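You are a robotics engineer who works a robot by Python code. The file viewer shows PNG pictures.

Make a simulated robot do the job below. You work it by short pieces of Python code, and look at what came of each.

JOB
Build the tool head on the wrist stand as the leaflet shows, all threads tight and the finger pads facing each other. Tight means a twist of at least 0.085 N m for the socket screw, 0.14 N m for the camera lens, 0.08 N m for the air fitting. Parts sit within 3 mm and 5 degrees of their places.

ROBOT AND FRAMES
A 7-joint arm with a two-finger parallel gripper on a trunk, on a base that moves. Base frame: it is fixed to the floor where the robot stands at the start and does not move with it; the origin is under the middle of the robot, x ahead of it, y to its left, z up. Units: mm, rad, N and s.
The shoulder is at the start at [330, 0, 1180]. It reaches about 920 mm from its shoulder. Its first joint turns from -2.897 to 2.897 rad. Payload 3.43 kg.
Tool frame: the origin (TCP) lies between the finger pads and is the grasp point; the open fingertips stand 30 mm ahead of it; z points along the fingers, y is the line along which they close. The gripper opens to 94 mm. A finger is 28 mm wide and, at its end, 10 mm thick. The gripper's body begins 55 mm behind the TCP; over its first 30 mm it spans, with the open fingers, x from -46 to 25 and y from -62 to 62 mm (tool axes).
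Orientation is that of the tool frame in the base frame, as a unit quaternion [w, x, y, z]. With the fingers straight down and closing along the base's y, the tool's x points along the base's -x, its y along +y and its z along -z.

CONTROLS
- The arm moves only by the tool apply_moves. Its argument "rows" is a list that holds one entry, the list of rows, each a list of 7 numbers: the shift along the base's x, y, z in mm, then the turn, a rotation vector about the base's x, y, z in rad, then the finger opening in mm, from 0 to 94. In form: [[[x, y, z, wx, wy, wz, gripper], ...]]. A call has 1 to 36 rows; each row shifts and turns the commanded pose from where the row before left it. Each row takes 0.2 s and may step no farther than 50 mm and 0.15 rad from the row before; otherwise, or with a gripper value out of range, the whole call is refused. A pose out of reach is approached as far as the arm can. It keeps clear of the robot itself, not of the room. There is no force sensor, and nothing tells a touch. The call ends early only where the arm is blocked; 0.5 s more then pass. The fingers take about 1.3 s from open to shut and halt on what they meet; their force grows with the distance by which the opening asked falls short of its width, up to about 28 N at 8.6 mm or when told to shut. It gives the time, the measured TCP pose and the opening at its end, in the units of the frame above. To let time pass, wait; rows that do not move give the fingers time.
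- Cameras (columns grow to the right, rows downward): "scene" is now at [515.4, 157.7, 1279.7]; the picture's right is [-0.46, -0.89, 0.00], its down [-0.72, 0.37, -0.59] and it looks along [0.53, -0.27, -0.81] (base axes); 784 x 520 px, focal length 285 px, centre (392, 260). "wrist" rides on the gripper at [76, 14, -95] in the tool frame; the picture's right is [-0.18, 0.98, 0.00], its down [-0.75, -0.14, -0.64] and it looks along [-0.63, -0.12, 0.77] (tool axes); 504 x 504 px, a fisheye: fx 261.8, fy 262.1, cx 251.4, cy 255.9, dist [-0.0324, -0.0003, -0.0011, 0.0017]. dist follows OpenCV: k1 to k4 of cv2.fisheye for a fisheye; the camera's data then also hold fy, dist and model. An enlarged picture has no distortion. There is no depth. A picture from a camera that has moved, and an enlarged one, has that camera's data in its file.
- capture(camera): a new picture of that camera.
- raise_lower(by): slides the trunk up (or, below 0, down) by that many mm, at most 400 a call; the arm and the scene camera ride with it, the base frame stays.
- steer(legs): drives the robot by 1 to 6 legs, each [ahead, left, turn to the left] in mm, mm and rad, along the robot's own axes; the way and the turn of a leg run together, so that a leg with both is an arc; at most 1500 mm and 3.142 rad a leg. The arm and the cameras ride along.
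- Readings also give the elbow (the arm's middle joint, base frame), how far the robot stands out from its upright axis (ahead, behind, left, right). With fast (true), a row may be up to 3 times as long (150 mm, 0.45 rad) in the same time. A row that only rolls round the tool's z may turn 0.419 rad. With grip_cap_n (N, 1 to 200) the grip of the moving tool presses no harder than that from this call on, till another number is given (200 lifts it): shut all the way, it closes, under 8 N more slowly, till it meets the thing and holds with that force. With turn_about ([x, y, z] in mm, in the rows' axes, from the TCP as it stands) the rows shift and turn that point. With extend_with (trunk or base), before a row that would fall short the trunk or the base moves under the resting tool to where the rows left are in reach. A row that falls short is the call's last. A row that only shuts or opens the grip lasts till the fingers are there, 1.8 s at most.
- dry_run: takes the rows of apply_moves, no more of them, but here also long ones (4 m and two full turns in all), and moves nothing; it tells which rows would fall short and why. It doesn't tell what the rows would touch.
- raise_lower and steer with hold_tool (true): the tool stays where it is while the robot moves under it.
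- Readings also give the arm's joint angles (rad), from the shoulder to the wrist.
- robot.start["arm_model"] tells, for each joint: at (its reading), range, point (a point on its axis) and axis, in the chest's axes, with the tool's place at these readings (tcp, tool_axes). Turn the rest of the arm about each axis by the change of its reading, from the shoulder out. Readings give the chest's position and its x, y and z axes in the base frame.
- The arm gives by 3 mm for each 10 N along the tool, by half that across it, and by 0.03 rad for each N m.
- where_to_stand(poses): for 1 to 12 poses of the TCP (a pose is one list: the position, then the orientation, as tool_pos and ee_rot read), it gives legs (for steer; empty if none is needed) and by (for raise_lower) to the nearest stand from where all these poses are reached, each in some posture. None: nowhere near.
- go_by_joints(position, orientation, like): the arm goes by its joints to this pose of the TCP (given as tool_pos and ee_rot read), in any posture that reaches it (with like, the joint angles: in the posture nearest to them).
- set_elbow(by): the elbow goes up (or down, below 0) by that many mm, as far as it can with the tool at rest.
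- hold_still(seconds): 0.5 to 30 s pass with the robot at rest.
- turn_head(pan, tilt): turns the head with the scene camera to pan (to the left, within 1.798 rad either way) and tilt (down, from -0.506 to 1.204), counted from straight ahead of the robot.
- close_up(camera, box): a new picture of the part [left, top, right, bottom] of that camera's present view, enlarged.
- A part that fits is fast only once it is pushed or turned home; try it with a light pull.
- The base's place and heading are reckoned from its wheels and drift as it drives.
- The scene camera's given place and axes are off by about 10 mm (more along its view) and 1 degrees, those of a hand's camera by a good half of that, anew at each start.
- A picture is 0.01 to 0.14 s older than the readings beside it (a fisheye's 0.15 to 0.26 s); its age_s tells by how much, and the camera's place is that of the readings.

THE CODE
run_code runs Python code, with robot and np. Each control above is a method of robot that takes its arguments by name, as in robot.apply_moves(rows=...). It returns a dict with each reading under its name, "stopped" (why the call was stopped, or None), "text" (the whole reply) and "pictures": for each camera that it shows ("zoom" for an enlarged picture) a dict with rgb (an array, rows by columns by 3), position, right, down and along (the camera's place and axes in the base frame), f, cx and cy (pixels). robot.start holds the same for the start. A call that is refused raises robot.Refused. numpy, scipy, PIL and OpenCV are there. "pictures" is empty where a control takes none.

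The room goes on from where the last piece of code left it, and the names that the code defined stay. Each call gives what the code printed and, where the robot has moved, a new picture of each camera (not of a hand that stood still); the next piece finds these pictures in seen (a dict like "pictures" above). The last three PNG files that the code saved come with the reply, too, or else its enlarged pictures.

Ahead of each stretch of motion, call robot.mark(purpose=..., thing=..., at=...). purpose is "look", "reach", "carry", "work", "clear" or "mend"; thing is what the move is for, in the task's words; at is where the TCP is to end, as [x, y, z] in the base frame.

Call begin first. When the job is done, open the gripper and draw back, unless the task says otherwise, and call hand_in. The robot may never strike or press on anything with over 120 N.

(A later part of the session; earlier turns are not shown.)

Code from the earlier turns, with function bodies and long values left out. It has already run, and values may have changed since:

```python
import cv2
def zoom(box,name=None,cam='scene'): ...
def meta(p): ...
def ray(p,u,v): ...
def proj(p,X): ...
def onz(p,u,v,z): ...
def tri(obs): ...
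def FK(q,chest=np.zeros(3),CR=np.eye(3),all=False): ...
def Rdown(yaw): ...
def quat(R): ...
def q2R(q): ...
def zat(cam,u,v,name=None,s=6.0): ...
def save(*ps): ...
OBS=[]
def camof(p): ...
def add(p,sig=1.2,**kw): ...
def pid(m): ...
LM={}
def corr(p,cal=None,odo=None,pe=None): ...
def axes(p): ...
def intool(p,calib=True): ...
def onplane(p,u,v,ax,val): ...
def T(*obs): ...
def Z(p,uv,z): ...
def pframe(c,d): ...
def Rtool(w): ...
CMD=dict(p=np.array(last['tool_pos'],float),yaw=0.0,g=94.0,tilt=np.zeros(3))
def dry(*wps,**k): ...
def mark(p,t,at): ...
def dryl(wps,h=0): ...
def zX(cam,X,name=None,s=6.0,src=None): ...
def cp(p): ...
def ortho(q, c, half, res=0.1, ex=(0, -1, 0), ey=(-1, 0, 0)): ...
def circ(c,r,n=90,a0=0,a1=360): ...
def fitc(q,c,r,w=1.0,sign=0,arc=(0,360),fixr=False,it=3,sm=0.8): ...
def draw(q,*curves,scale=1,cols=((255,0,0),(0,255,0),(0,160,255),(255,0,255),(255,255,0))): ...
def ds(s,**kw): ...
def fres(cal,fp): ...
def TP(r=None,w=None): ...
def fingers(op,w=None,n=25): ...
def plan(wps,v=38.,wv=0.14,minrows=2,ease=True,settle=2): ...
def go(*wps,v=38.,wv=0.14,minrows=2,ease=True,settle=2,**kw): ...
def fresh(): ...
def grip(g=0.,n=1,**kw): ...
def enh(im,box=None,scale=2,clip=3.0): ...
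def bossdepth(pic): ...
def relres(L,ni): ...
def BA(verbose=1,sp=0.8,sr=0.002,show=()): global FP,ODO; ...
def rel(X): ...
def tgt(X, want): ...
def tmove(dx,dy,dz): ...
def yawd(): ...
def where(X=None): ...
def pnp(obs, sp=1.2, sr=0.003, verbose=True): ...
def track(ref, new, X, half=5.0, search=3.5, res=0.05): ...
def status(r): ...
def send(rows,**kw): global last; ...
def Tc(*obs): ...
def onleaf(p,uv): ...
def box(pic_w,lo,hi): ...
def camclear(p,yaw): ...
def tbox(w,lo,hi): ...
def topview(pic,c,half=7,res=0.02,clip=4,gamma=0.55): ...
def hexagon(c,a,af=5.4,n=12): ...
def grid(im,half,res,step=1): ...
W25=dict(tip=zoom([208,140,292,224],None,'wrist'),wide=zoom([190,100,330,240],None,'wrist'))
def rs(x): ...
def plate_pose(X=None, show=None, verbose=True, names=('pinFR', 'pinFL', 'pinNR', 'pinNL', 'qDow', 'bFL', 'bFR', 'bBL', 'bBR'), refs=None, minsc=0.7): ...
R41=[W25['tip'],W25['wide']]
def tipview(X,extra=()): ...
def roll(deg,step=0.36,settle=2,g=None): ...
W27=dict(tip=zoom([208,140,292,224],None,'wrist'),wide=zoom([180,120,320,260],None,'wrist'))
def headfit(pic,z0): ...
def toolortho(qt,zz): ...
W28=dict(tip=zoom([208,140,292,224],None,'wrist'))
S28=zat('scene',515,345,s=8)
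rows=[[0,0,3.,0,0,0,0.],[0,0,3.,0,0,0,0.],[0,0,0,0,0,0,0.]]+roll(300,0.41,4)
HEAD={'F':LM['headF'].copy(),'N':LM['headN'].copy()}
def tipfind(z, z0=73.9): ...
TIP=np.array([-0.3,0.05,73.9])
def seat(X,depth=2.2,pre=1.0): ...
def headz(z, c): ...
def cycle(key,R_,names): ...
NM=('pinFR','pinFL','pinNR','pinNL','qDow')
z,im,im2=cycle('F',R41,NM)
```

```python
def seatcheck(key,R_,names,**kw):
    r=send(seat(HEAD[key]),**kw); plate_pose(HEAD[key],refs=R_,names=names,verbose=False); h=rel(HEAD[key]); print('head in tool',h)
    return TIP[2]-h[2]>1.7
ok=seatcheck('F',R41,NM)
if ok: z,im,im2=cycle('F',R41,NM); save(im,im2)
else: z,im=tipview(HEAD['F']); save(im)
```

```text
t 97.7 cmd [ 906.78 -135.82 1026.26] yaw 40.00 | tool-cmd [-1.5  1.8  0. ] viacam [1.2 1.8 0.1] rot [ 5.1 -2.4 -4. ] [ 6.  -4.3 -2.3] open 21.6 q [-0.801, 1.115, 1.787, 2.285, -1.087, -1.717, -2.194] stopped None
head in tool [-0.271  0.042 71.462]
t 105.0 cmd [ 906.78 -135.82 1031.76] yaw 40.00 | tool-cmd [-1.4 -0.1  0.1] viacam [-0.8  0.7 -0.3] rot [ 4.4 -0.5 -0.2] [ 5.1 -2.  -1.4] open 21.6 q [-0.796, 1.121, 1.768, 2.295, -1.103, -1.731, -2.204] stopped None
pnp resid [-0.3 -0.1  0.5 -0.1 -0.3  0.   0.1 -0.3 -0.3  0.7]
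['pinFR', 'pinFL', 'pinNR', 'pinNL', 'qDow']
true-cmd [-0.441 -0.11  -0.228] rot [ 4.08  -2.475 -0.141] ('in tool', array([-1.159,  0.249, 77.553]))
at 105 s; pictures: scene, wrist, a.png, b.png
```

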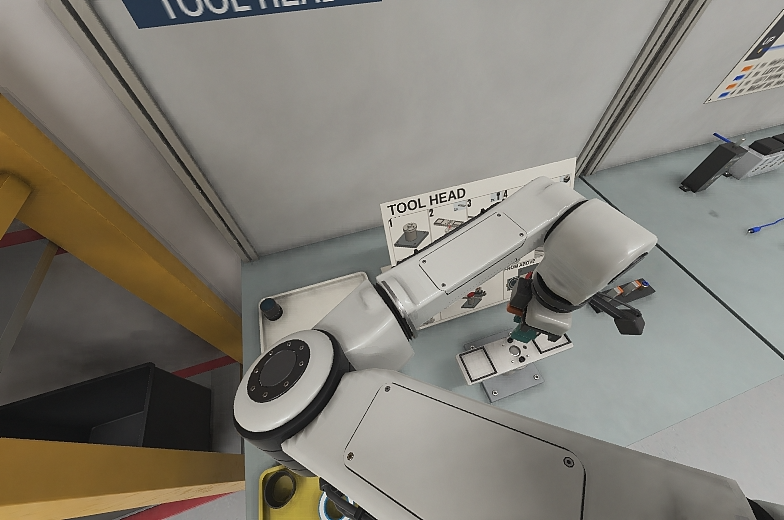

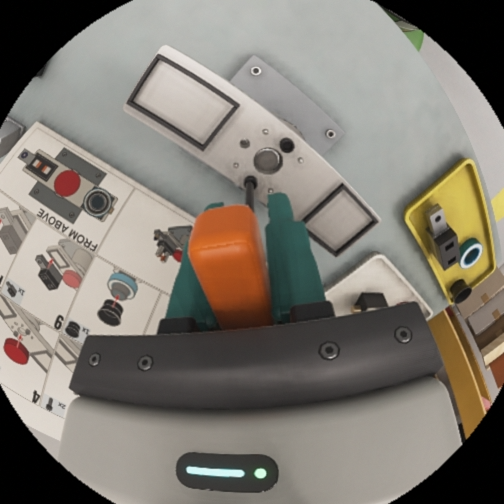

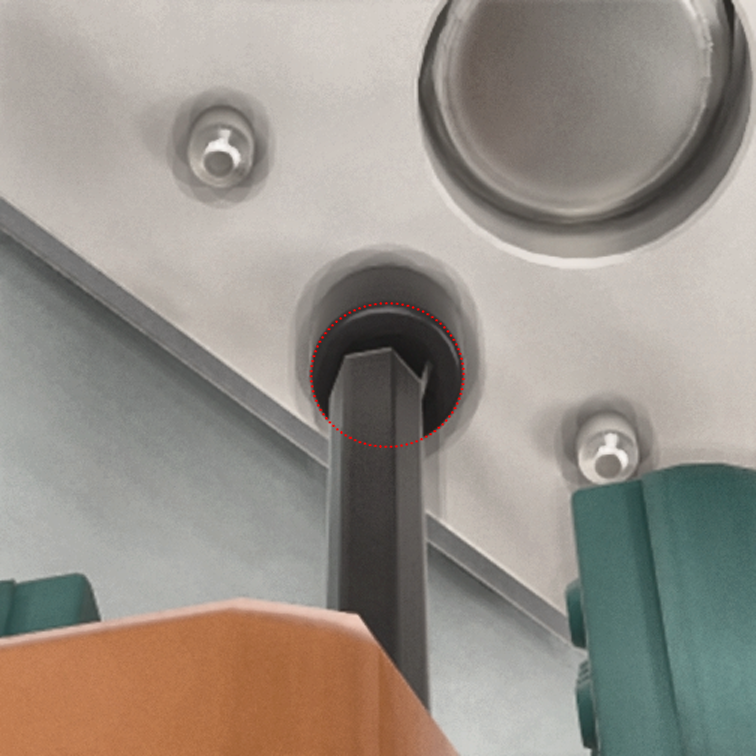

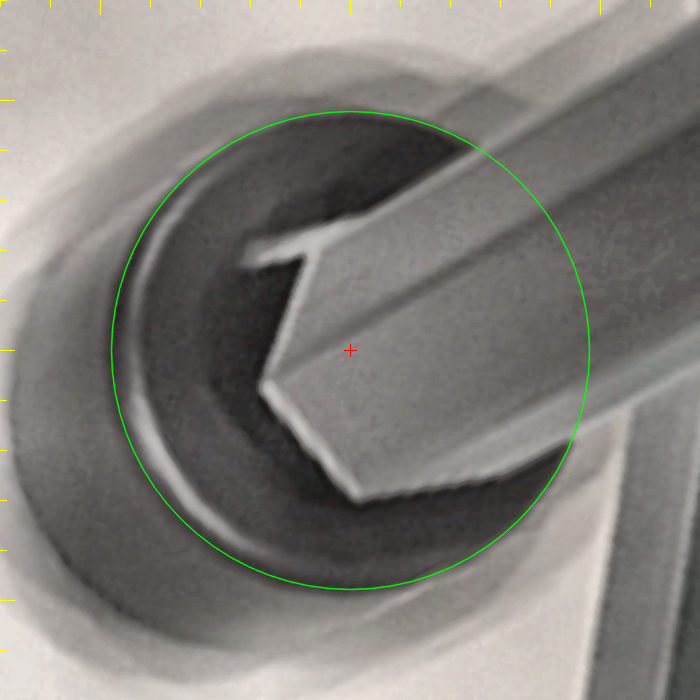

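```python
def tipfrom(z,u,v,s=1.5):
    qt=intool(z); a=onplane(qt,(u+.5)/s-.5,(v+.5)/s-.5,2,73.9); b=onplane(qt,(402+.5)/s-.5,(344+.5)/s-.5,2,73.9); return np.array([-0.15,0.3,73.9])+a-b
TIP=tipfrom(z,391,348); print(TIP)
ok=seatcheck('F',R41,NM)
if ok:
    r=send([[0,0,0,0,0,0,0.]]+roll(-200,0.36,2),grip_cap_n=12)
z=zoom([190,130,330,270],None,'wrist'); save(enh(z['rgb'],scale=1.5))
```

```text
[-0.281 -0.408 73.9  ]
t 106.7 cmd [ 907.03 -134.75 1024.9 ] yaw 40.00 | tool-cmd [-0.  -0.5 -0.2] viacam [0.3 0.4 0.9] rot [ 5.6  2.1 -2.1] [ 6.4  0.6 -1.5] open 21.6 q [-0.801, 1.119, 1.791, 2.278, -1.091, -1.71, -2.192] stopped None
head in tool [-0.298 -0.023 71.564]
t 109.6 cmd [ 907.03 -134.75 1024.9 ] yaw -160.00 | tool-cmd [-0.6  0.5  0.9] viacam [ 0.1  1.8 -0. ] rot [-0.3  2.  -3.3] [ 2.1  2.7 -5.5] open 21.9 q [-0.527, 1.679, 2.11, 2.267, -1.295, -1.093, 1.016] stopped None
at 110 s; pictures: scene, wrist, a.png
```

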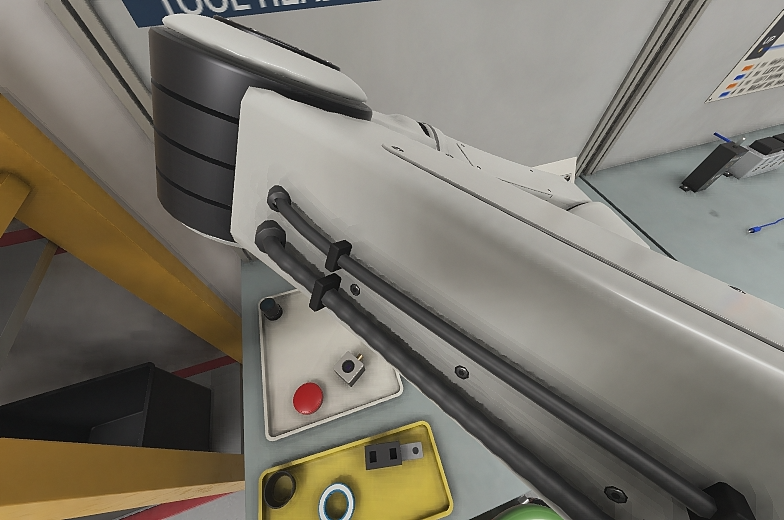

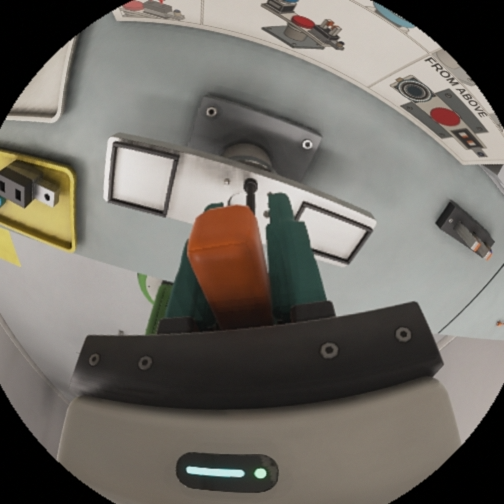

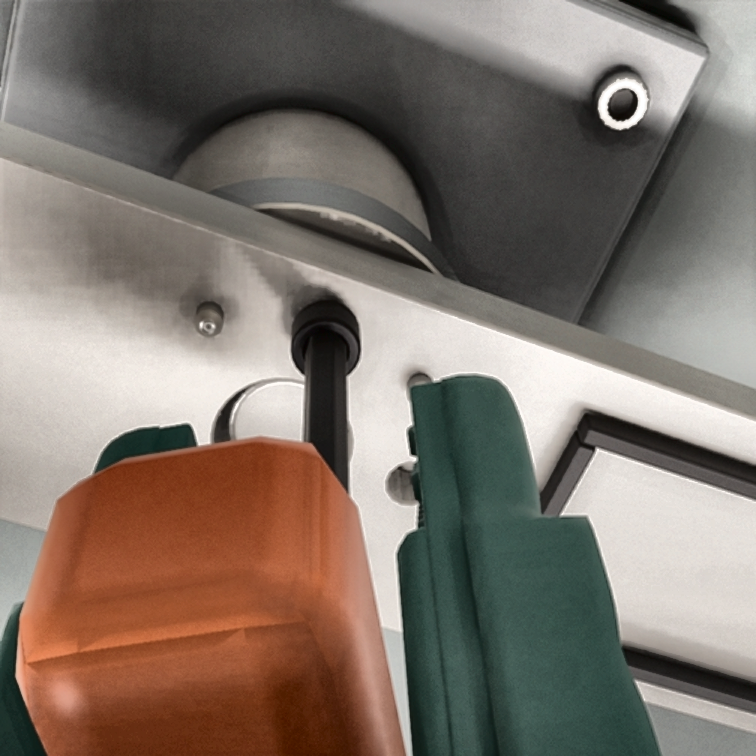

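```python
def tighten(limit,step=34,thr=1.2,base=21.9):
    while yawd()>limit+1:
        r=send(roll(-min(step,yawd()-limit),0.3,0))
        if r['opening']>base+thr: return True
    return False
t=tighten(-260); print(t)
z=zoom([190,130,330,270],None,'wrist'); save(enh(z['rgb'],scale=1.5))
```

```text
t 110.7 cmd [ 907.03 -134.75 1024.9 ] yaw -194.00 | tool-cmd [-0.5 -0.   0.8] viacam [-0.3 -0.2  0. ] rot [0.7 6.  1.8] [1.5 7.1 1.3] open 21.9 q [-0.473, 1.731, 2.175, 2.255, -1.299, -1.005, 1.574] stopped None
t 111.4 cmd [ 907.03 -134.75 1024.9 ] yaw -228.00 | tool-cmd [-0.7  0.1  0.6] viacam [-0.1 -0.4 -0. ] rot [-2.8  3.5 -2.8] [-1.1  3.4 -0.1] open 21.9 q [-0.422, 1.791, 2.229, 2.257, -1.309, -0.923, 2.136] stopped None
t 112.3 cmd [ 907.03 -134.75 1024.9 ] yaw -260.00 | tool-cmd [-0.5  0.6  0.5] viacam [ 0.3 -0.6 -0.1] rot [-2.6 -3.1 -3.2] [-0.9 -2.5 -3.1] open 21.9 q [-0.358, 1.852, 2.299, 2.257, -1.309, -0.836, 2.648] stopped None
False
at 112 s; pictures: scene, wrist, a.png
```

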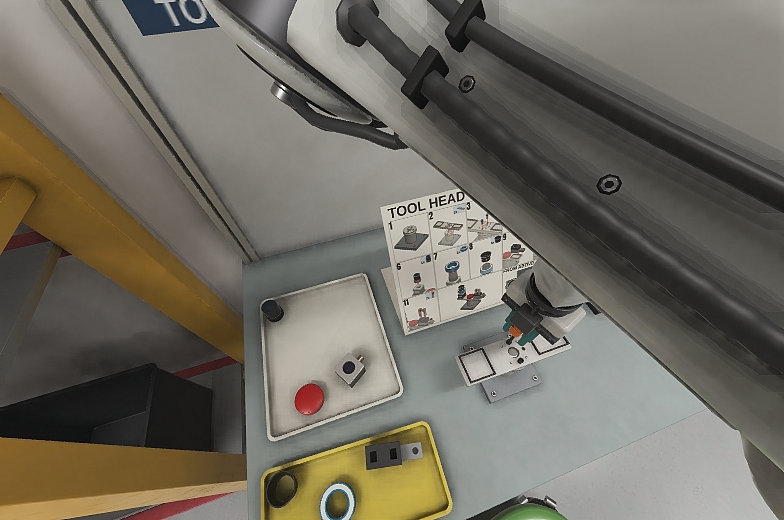

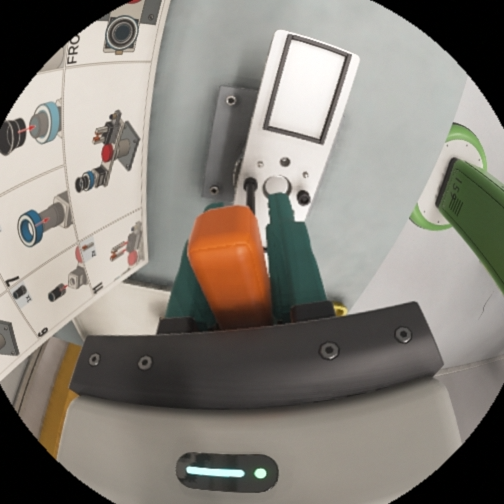

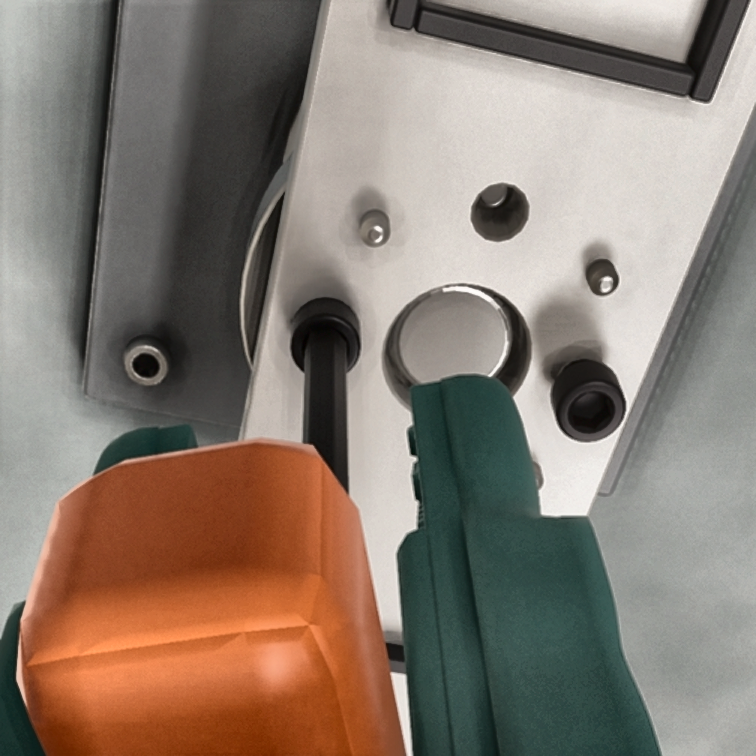

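```python
r=send([[0,0,3.,0,0,0,0.],[0,0,2.5,0,0,0,0.],[0,0,0,0,0,0,0.]]+roll(300,0.41,4),grip_cap_n=200); HEAD['F'][2]-=0.833
ob=plate_pose(HEAD['F'],refs=R41,names=NM); z,im=tipview(HEAD['F']); save(im,headz(z,HEAD['F'])); print(HEAD['F']-LM['qFar'])
```

```text
t 116.5 cmd [ 907.03 -134.75 1030.4 ] yaw 40.00 | tool-cmd [-0.3  0.7  1.7] viacam [ 0.2 -0.4  0.4] rot [ 0.   0.  -0.2] [-0.5 -1.3 -2.8] open 21.7 q [-0.815, 1.1, 1.785, 2.283, -1.079, -1.723, -2.18] stopped None
pnp resid [-0.3  0.1  0.5 -0.4 -0.3  0.2  0.1 -0.4 -0.3  0.9]
['pinFR', 'pinFL', 'pinNR', 'pinNL', 'qDow']
true-cmd [-0.107 -0.008 -0.013] rot [-0.784 -0.914 -0.356] ('in tool', array([-0.294, -0.062, 77.242]))
[ 0.414 -0.376  5.94 ]
at 117 s; pictures: scene, wrist, a.png, b.png
```

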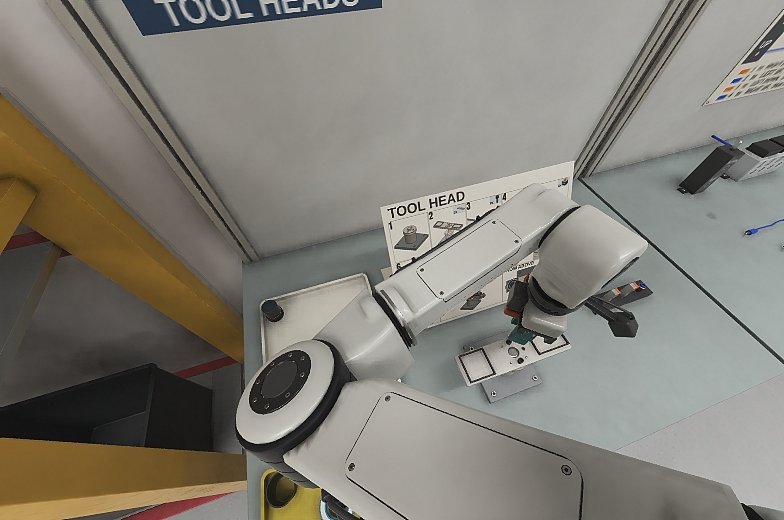

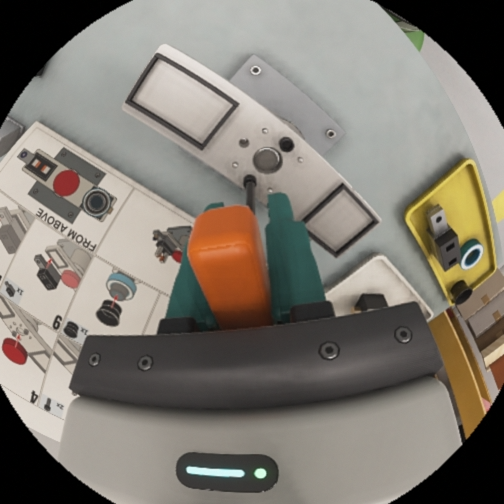

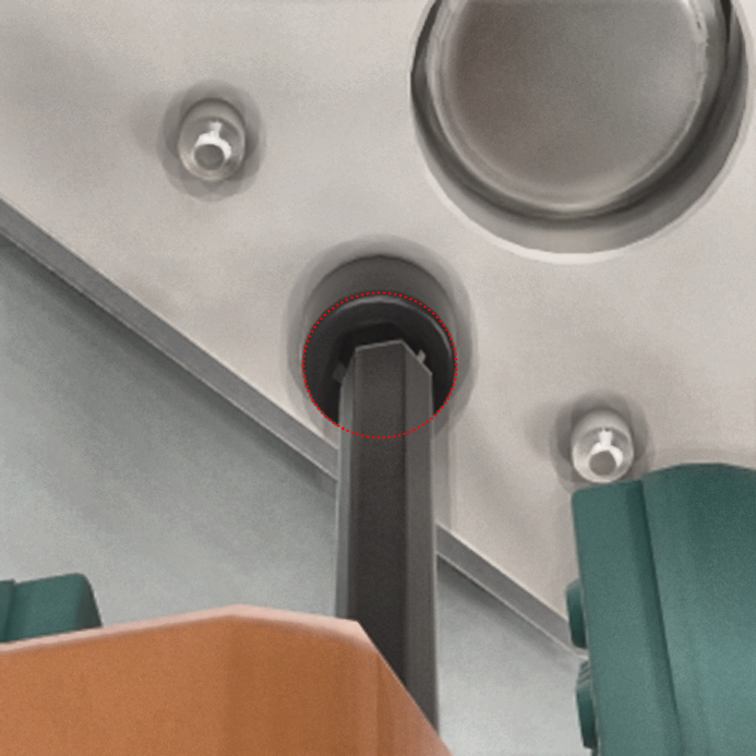

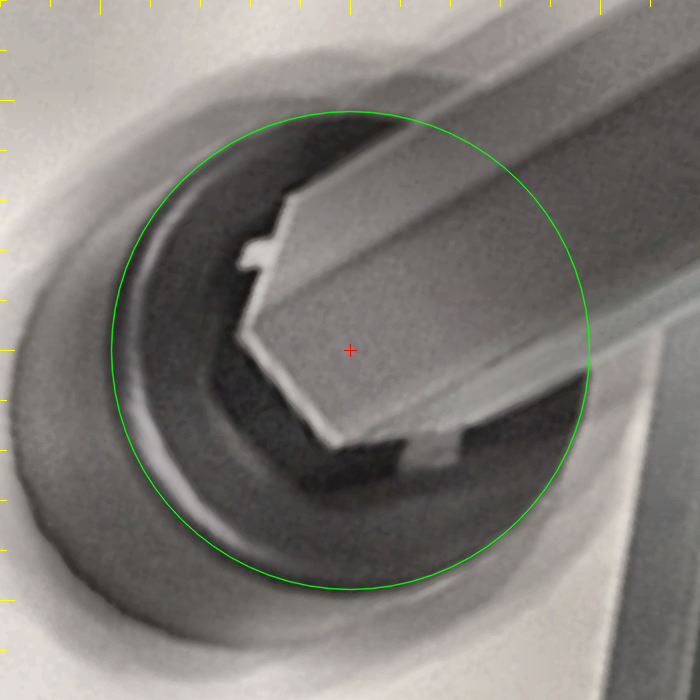

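```python
TIP=tipfrom(z,402,340); print(TIP)
ok=seatcheck('F',R41,NM)
if ok:
    r=send([[0,0,0,0,0,0,0.]],grip_cap_n=12)
    t=tighten(-200,step=25); print(t)
z=zoom([190,130,330,270],None,'wrist'); save(enh(z['rgb'],scale=1.5))
```

```text
[ 0.103  0.346 73.9  ]
t 118.2 cmd [ 907.6  -134.81 1023.86] yaw 40.00 | tool-cmd [-1.2  0.8  0.7] viacam [-0.6  1.5  1.4] rot [-0.7  1.9 -0.2] [0.1 2.4 0.6] open 21.7 q [-0.82, 1.094, 1.799, 2.272, -1.065, -1.714, -2.169] stopped None
head in tool [ 0.122  0.347 71.355]
t 118.9 cmd [ 907.6  -134.81 1023.86] yaw 40.00 | tool-cmd [-1.1  0.8  0.7] viacam [-0.5  1.6  1.5] rot [-2.6  1.2  2.3] [-0.6  3.6  0.4] open 22.1 q [-0.82, 1.094, 1.799, 2.272, -1.066, -1.712, -2.168] stopped None
t 119.7 cmd [ 907.6  -134.81 1023.86] yaw 15.00 | tool-cmd [-1.4  1.   0.6] viacam [ 0.5 -0.2  0.3] rot [-7.9 -1.   1.1] [-6.6 -2.1 -0.5] open 21.7 q [-0.787, 1.189, 1.84, 2.274, -1.11, -1.618, -1.789] stopped None
t 120.5 cmd [ 907.6  -134.81 1023.86] yaw -10.00 | tool-cmd [-1.3  0.7  0.5] viacam [-0.3  0.5 -0. ] rot [-1.8  2.2  0.3] [-3.4  0.9  2.1] open 21.7 q [-0.745, 1.272, 1.881, 2.269, -1.147, -1.532, -1.405] stopped None
t 121.3 cmd [ 907.6  -134.81 1023.86] yaw -35.00 | tool-cmd [-1.1  1.   0.6] viacam [1.  0.9 1.2] rot [ 1.2  3.8 -2.9] [ 0.2  1.8 -3.4] open 21.7 q [-0.705, 1.351, 1.927, 2.262, -1.175, -1.449, -1.007] stopped None
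t 122.0 cmd [ 907.6  -134.81 1023.86] yaw -60.00 | tool-cmd [-0.9  0.8  0.6] viacam [ 0.5  0.9 -0. ] rot [ 0.3  4.5 -0. ] [-2.   4.2  0.9] open 21.7 q [-0.672, 1.422, 1.967, 2.257, -1.204, -1.367, -0.607] stopped None
t 122.8 cmd [ 907.6  -134.81 1023.86] yaw -85.00 | tool-cmd [-1.3  0.5  0.6] viacam [-1.1 -0.2  1. ] rot [ 1.4  1.5 -3.8] [-0.5  1.  -7.5] open 21.7 q [-0.635, 1.482, 2.004, 2.26, -1.218, -1.302, -0.202] stopped None
t 123.5 cmd [ 907.6  -134.81 1023.86] yaw -110.00 | tool-cmd [-0.9  0.8  0.6] viacam [0.8 1.8 0.4] rot [-6.2  5.4 -0.8] [-5.2  6.1  0.6] open 21.7 q [-0.602, 1.541, 2.051, 2.25, -1.237, -1.218, 0.204] stopped None
t 124.3 cmd [ 907.6  -134.81 1023.86] yaw -135.00 | tool-cmd [-1.4  0.6  0.4] viacam [-1.   0.6  1.7] rot [ 4.8  4.1 -3.2] [ 3.1  5.3 -1.8] open 21.7 q [-0.559, 1.595, 2.087, 2.25, -1.251, -1.162, 0.607] stopped None
t 125.2 cmd [ 907.6  -134.81 1023.86] yaw -160.00 | tool-cmd [-1.3  0.5  0.2] viacam [-0.  -1.2  0.9] rot [-1.   5.9 -3.3] [-0.3  4.9 -5. ] open 21.7 q [-0.517, 1.634, 2.149, 2.236, -1.244, -1.082, 1.014] stopped None
t 125.9 cmd [ 907.6  -134.81 1023.86] yaw -185.00 | tool-cmd [-1.5  1.   0.2] viacam [-0.4  0.8 -0.2] rot [ 3.9 -2.2  1.2] [ 2.  -2.3  0.3] open 21.7 q [-0.473, 1.684, 2.19, 2.239, -1.248, -1.023, 1.405] stopped None
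t 126.5 cmd [ 907.6  -134.81 1023.86] yaw -200.00 | tool-cmd [0.3 0.7 0.5] viacam [ 1.6 -1.   0.2] rot [0.3 2.  1.3] [-0.4 -0.2  1.2] open 21.7 q [-0.442, 1.742, 2.217, 2.243, -1.279, -0.963, 1.655] stopped None
False
at 126 s; pictures: scene, wrist, a.png
```

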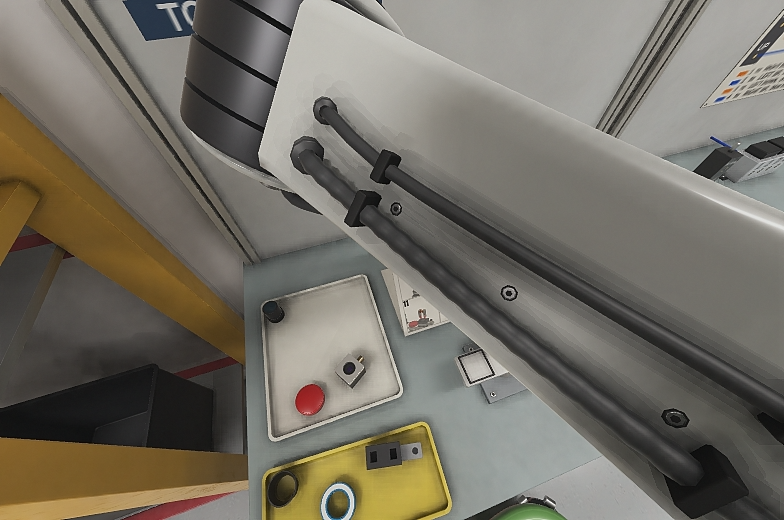

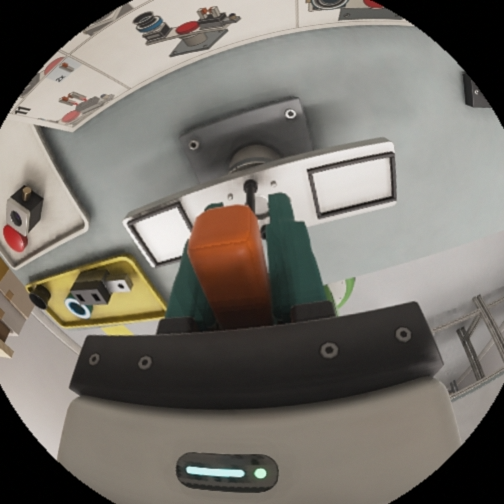

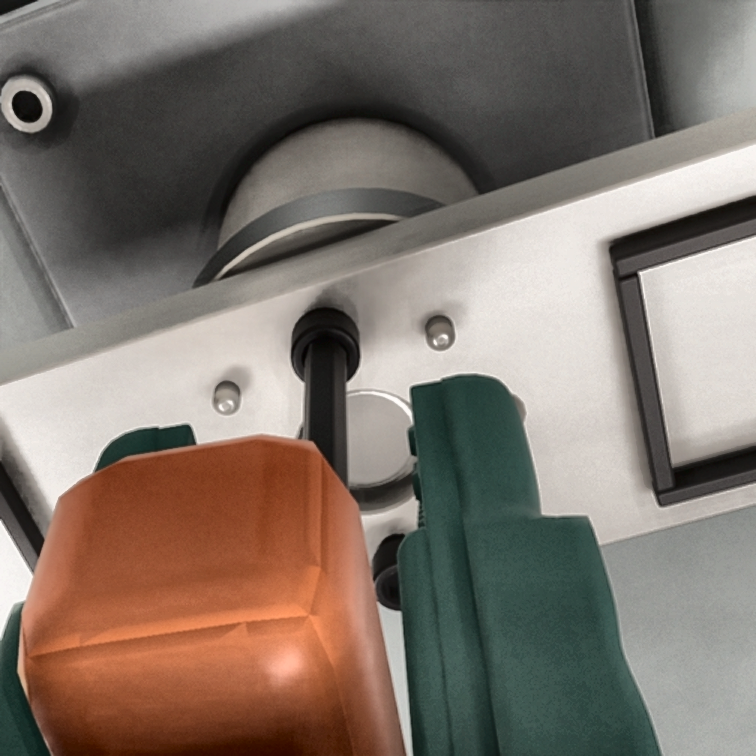

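```python
W30=dict(tip=zoom([208,140,292,224],None,'wrist'),wide=z); zz=zoom([229,165,271,207],None,'wrist')
save(enh(((W30['tip']['rgb']/255.)**0.6*255).astype(np.uint8),scale=2),enh(((zz['rgb']/255.)**0.6*255).astype(np.uint8),scale=2))
```

```text
at 126 s; pictures: a.png, b.png
```

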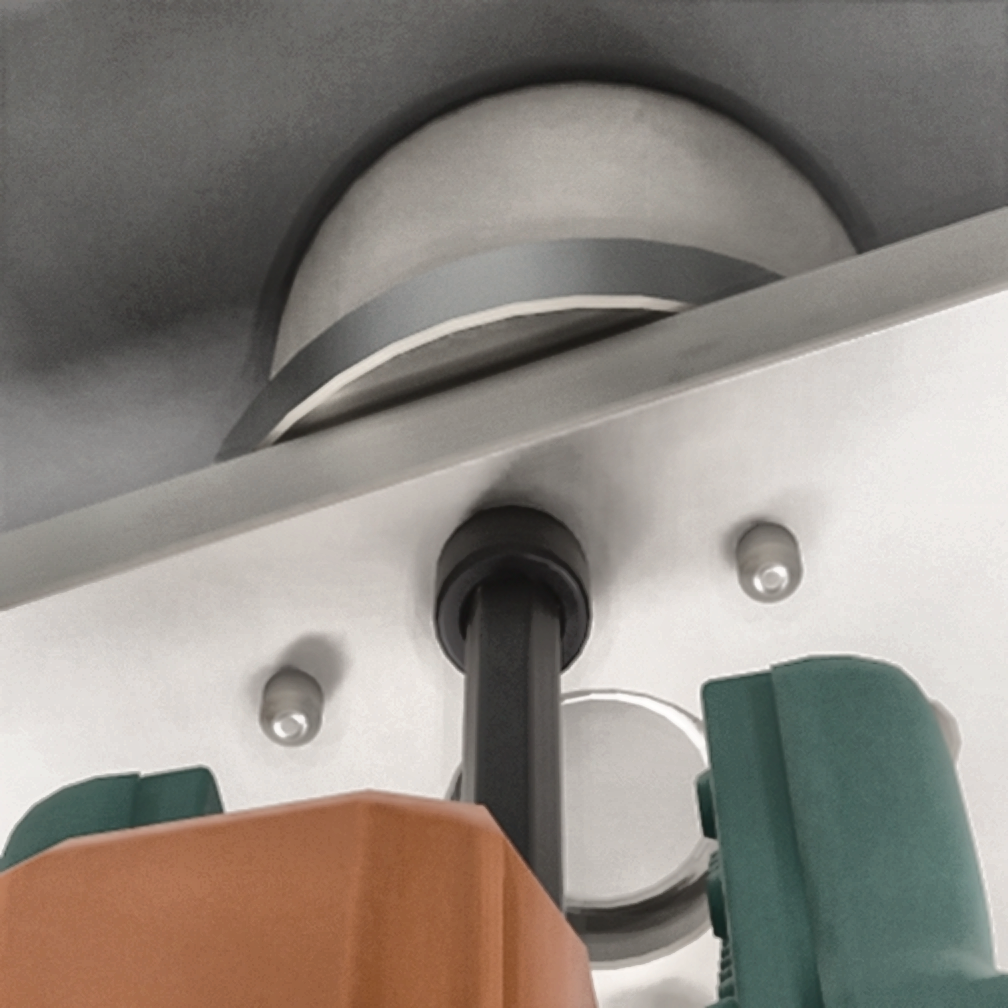

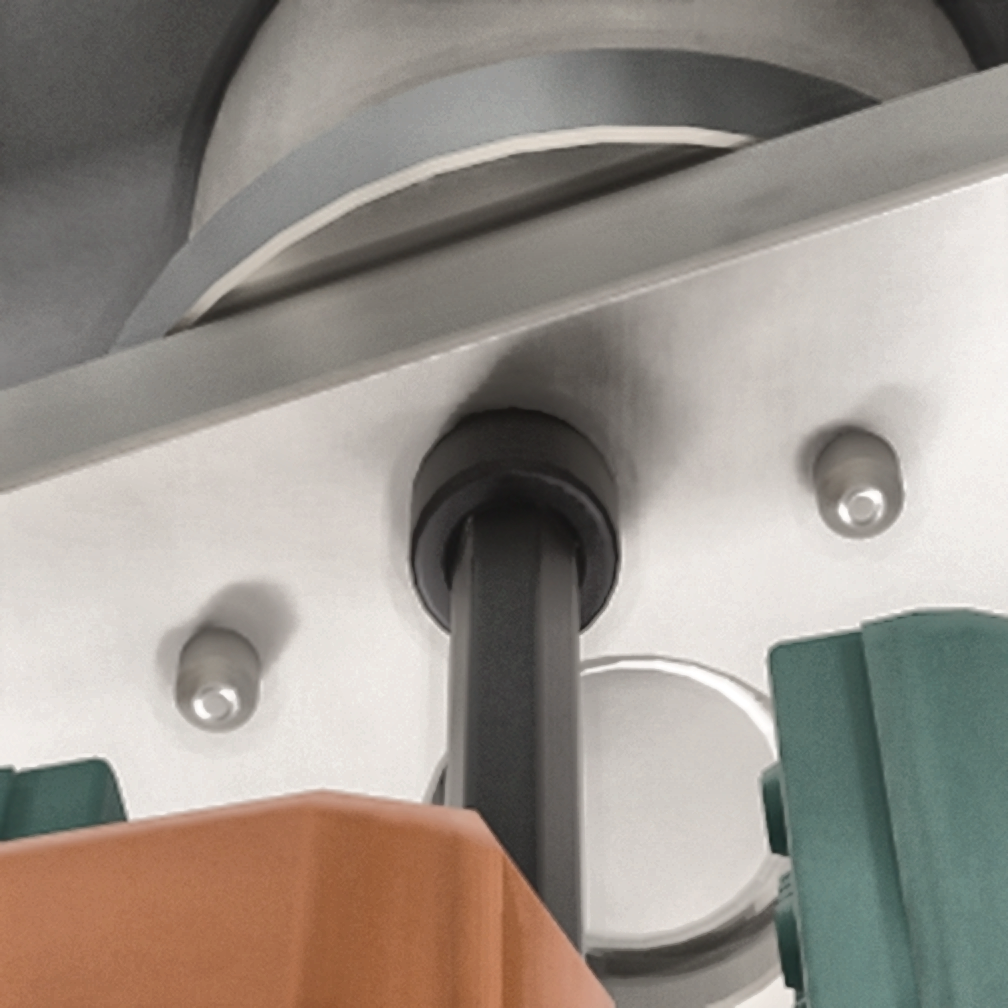

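```python
add(W30['tip'],**ds(2,pinFL=(290,725),pinFR=(771,578))); add(W30['wide'],**ds(1.5,bBL=(27,104),pinFL=(227,402),pinFR=(442,338)))
BA(1,show=('headF','qFar')); where(LM['qFar'])
q=cp(W30['tip']); q['rgb']=enh(((q['rgb']/255.)**0.6*255).astype(np.uint8),scale=1); c=LM['headF'].copy(); zp=LM['qFar'][2]
im=draw(q,circ([c[0],c[1],zp+0.05],4.85,60),circ([c[0],c[1],zp+5.0],4.8,60),scale=4)[900:1450,750:1300]
q2=cp(W27['tip']); q2['rgb']=enh(((q2['rgb']/255.)**0.6*255).astype(np.uint8),scale=1)
im2=draw(q2,circ([c[0],c[1],zp+3.2],4.85,60),circ([c[0],c[1],zp+8.5],4.8,60),scale=4)[900:1450,750:1300]
save(np.hstack([im,im2]))
```

```text
cost 234.9 dof 433 fp [13.585  0.68  28.943] wrist [-0.192 -1.884  4.908] [-6.171  6.42  -0.505]
headF      [ 907.308 -134.711  956.478] [0.266 0.279 0.885]
qFar       [ 906.884 -134.333  947.207] [0.252 0.278 0.856]
  bad pinFR wrist [ 975.8 -175.  1119.1] (385.25, 288.75) [-0.638 -6.039]
  bad bBL wrist [ 975.8 -175.  1119.1] (17.833333333333332, 69.16666666666667) [-0.65   5.146]
true-cmd [ 0.925 -0.484 -0.157] rot [3.637 0.775 7.107] ('in tool', array([-1.718, -0.112, 76.5  ]))
at 126 s; pictures: a.png
```

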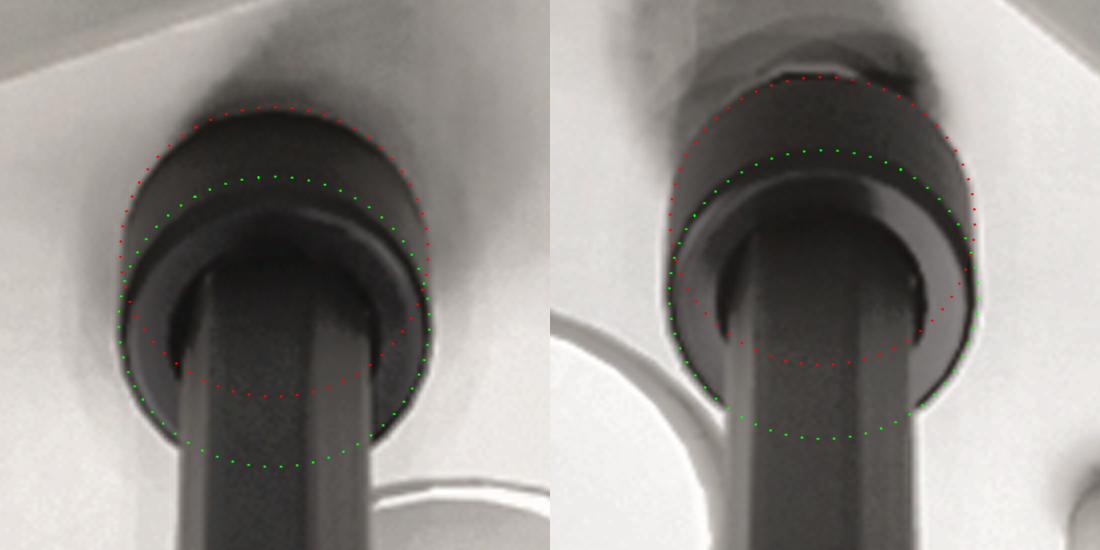

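```python
OBS[:]=[o for o in OBS if abs(o[0]['position'][0]-975.8)>0.05]
BA(1)
A1=zat('wrist',193,145); A2=zat('wrist',290,114); A3=zoom([290,130,420,240],None,'wrist'); A4=zoom([110,180,220,280],None,'wrist')
save(np.hstack([draw(cp(A1),circ(LM['bBL'],3)),draw(cp(A2),circ(LM['bBR'],3))]),draw(A3,scale=1.5),draw(A4,scale=1.5))
```

```text
cost 177.8 dof 423 fp [13.592  0.75  28.95 ] wrist [-0.182 -1.747  4.683] [-5.456  6.31  -0.08 ]
at 126 s; pictures: a.png, b.png, c.png
```

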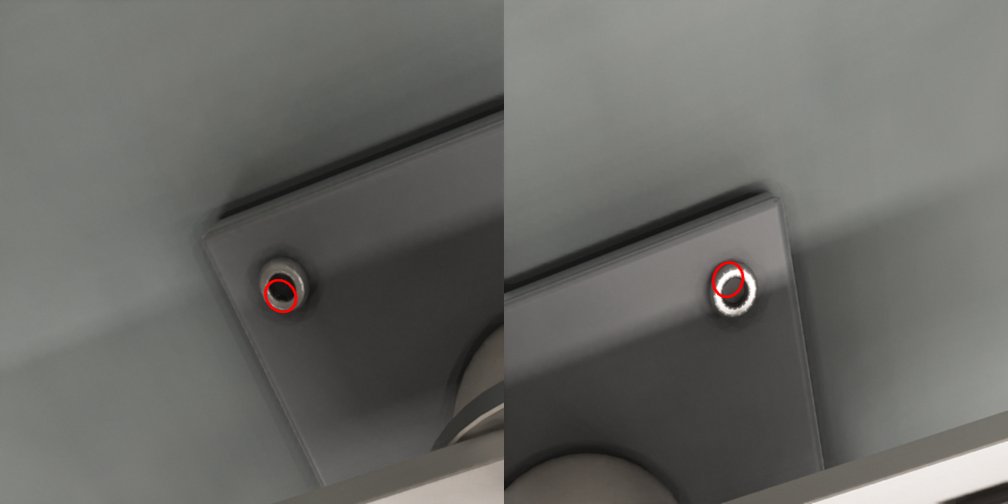

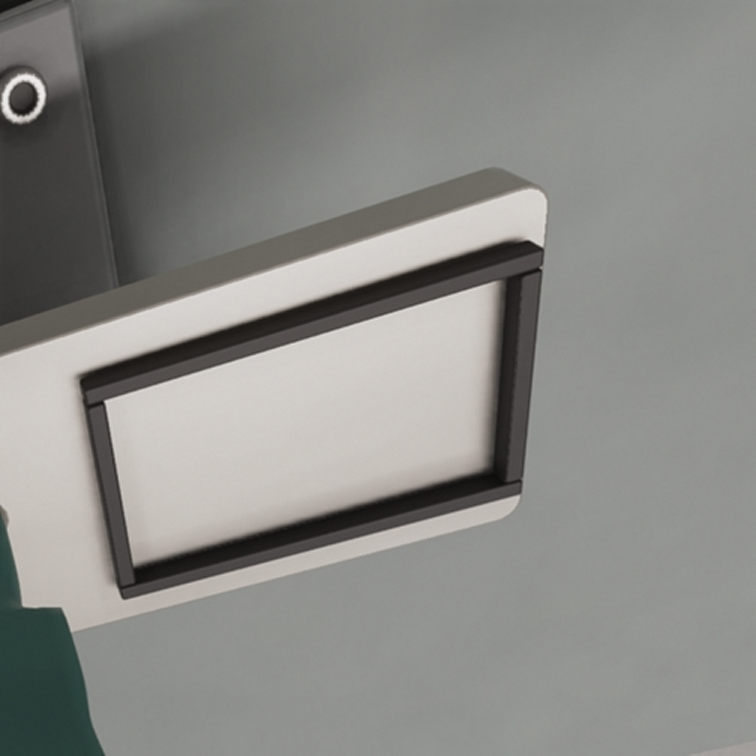

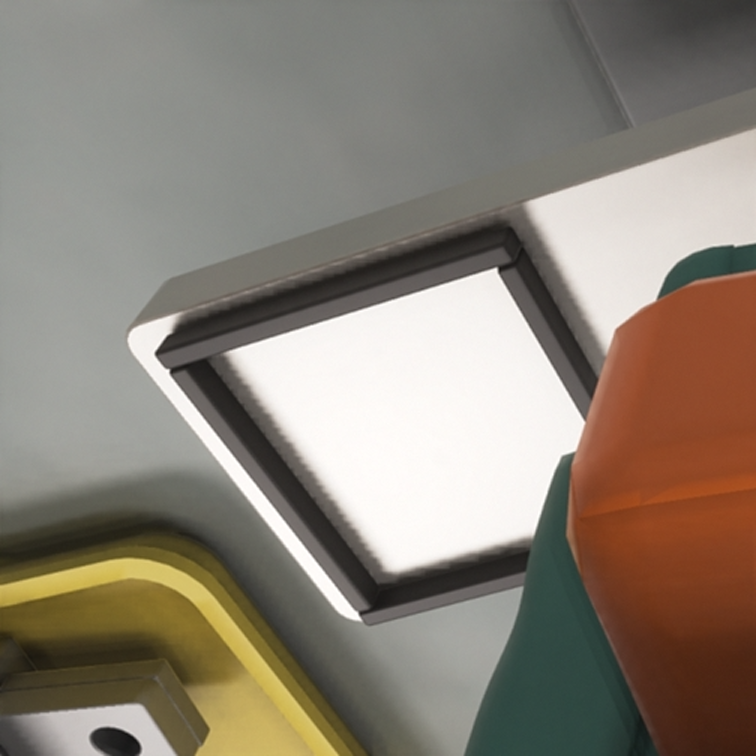

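```python
t=tighten(-260,step=30); print(t)
r=send([[0,0,0,0,0,0,0.]]*2)
W31=dict(tip=zoom([208,140,292,224],None,'wrist'),wide=zoom([190,130,330,270],None,'wrist')); S31=zat('scene',515,345,s=8)
save(enh(((W31['tip']['rgb']/255.)**0.6*255).astype(np.uint8),scale=2),enh(W31['wide']['rgb'],scale=1.5),draw(cp(S31),circ(LM['qFar']+[0.4,-0.4,0],4.85,40),circ(LM['headN'],4.8,40),scale=1.5))
```

```text
t 127.5 cmd [ 907.6  -134.81 1023.86] yaw -230.00 | tool-cmd [-0.   1.1  0.4] viacam [ 0.6 -0.2 -0.2] rot [ 0.  0. -1.] [-0.2  0.2  0.3] open 21.7 q [-0.391, 1.798, 2.269, 2.244, -1.288, -0.89, 2.143] stopped None
t 128.3 cmd [ 907.6  -134.81 1023.86] yaw -260.00 | tool-cmd [0.1 0.9 0.4] viacam [0.6 0.2 0. ] rot [-4.3  1.   2.4] [-3.  -1.9  2.9] open 21.7 q [-0.361, 1.819, 2.302, 2.239, -1.285, -0.846, 2.642] stopped None
False
t 128.7 cmd [ 907.6  -134.81 1023.86] yaw -260.00 | tool-cmd [0.2 0.8 0.4] viacam [ 0.6  0.1 -0. ] rot [-4.3  1.   2.4] [-1.9 -1.1  3.4] open 21.7 q [-0.36, 1.819, 2.304, 2.238, -1.286, -0.846, 2.642] stopped None
at 129 s; pictures: scene, wrist, a.png, b.png, c.png
```

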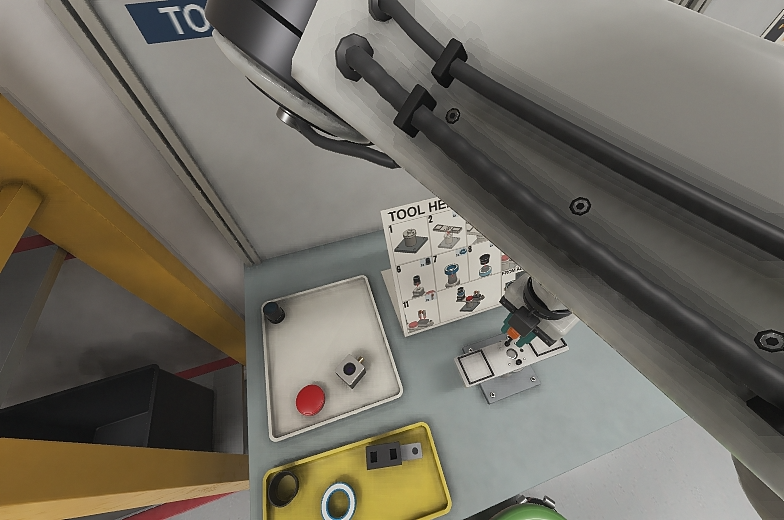

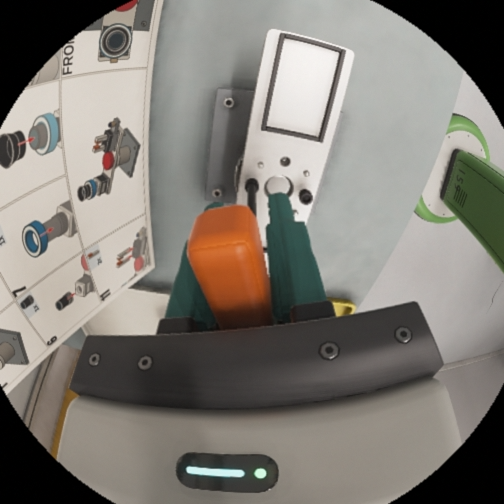

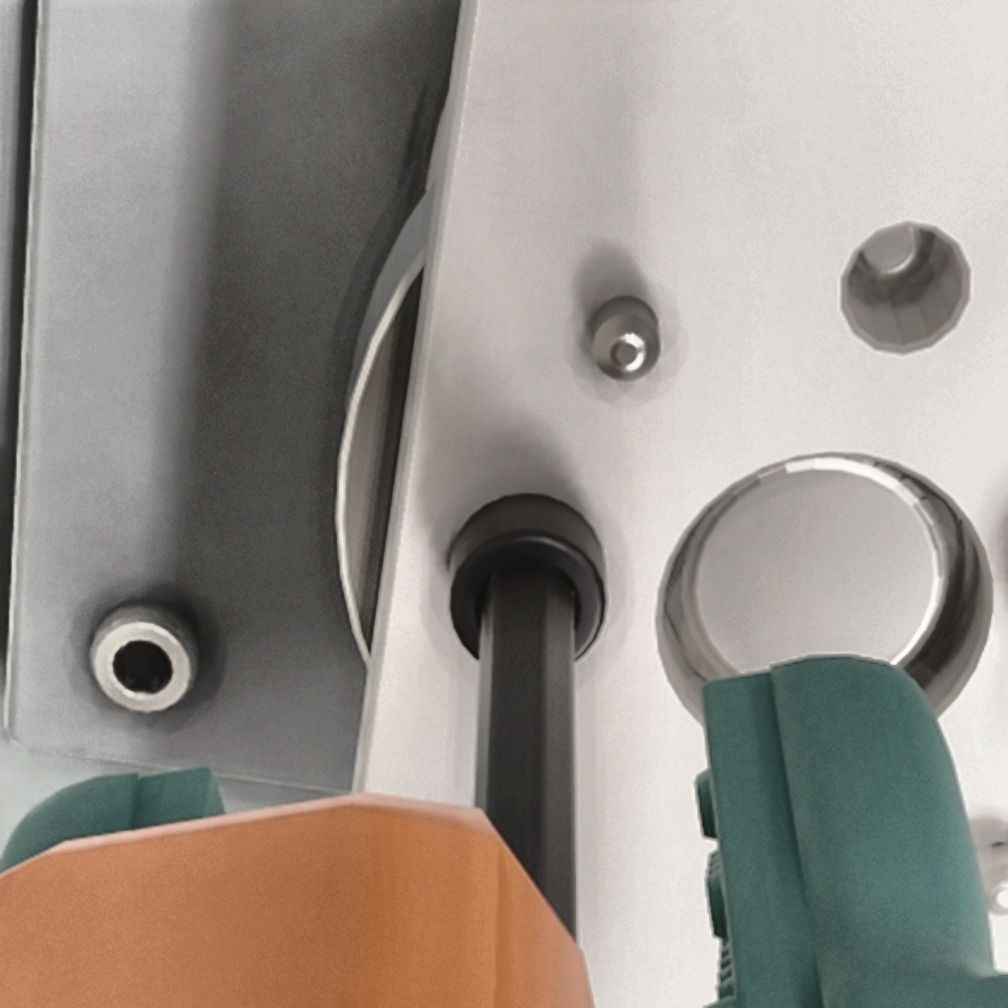

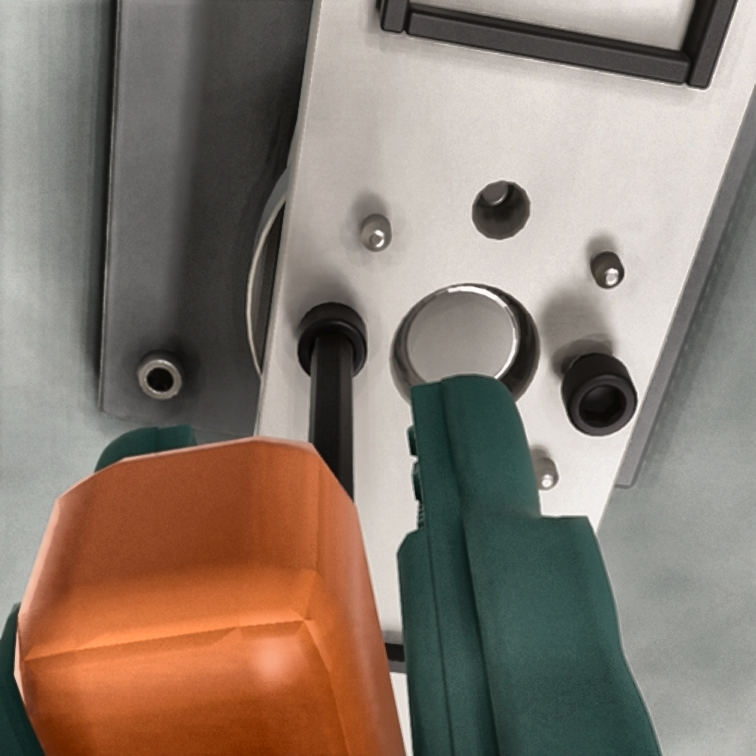

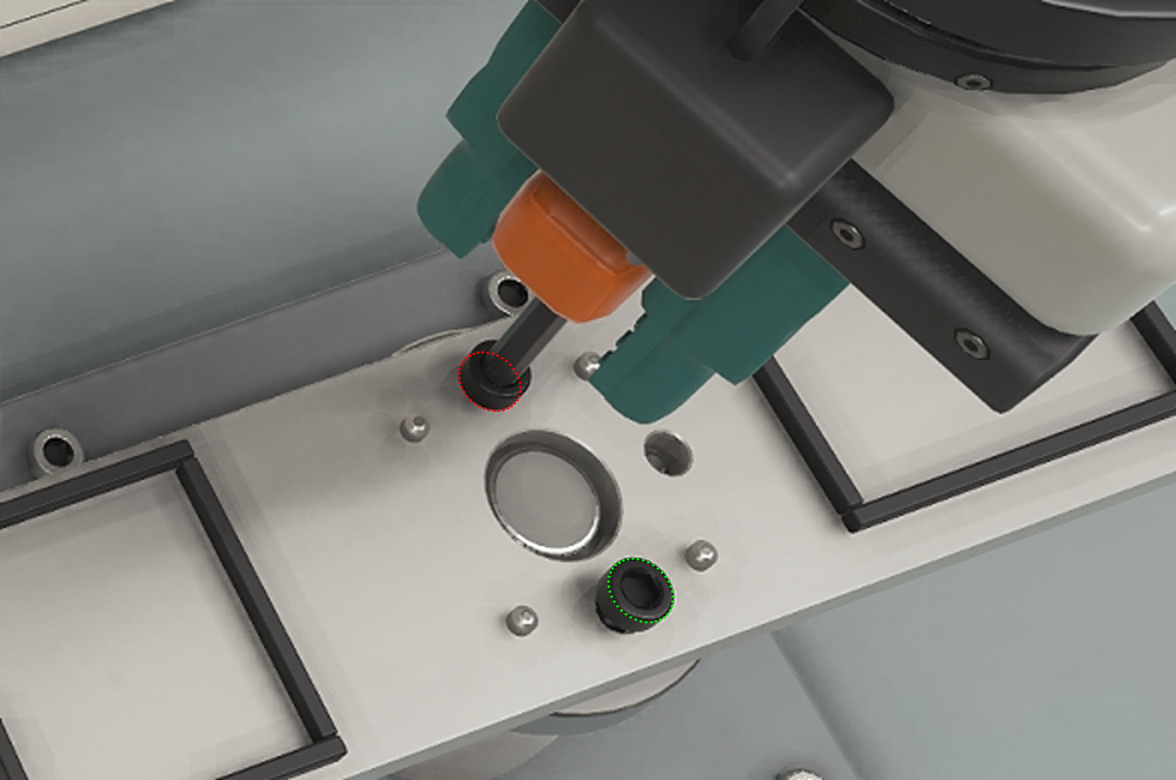

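```python
pnp([(W28['tip'],'pinFR',457/1.5,245/1.5),(W28['tip'],'qDow',662/1.5,200/1.5),(W28['tip'],'bBL',97/1.5,481/1.5),(W28['tip'],'pinNL',738/1.5,651/1.5)])
ob=[]
for n,hf in (('pinFR',2),('qDow',4.3),('bBL',4),('pinNL',1.5)):
    uv,sc=track(W28['tip'],W31['tip'],n,hf,search=2.5); print(n,uv*2,sc)
    if sc>0.7: ob.append((W31['tip'],n,*uv))
pnp(ob); where(LM['qFar'])
c=LM['headF'].copy(); ims=[]
for pic,h in ((W28['tip'],8.44),(W31['tip'],8.44)):
    im=grid(enh(topview(pic,[c[0],c[1],LM['qFar'][2]+h],half=8),scale=1),8,0.02); cv2.circle(im,(400,400),int(4.78/0.02),(0,255,0),1,cv2.LINE_AA); ims.append(im)
o,d=ray(cp(W31['tip']),263,290); print('tan',np.hypot(*d[:2])/-d[2],d)
save(np.hstack(ims))
```

```text
pnp resid [-2.3  1.6  0.9 -0.7  0.2  0.6  0.6 -1.4]
pinFR [622.505 354.828] 0.9608833193778992
qDow [906.32  286.228] 0.979138195514679
bBL [140.351 665.037] 0.9662283658981323
pinNL [1000.514  915.797] 0.5298455953598022
pnp resid [ 0.5 -0.7 -0.2  0.4 -0.3  0.3]
true-cmd [ 0.642 -0.54   0.127] rot [-0.97  -2.427  2.695] ('in tool', array([-1.382,  1.357, 76.775]))
tan 0.46068508403652625 [-0.003  0.418 -0.908]
at 129 s; pictures: a.png
```

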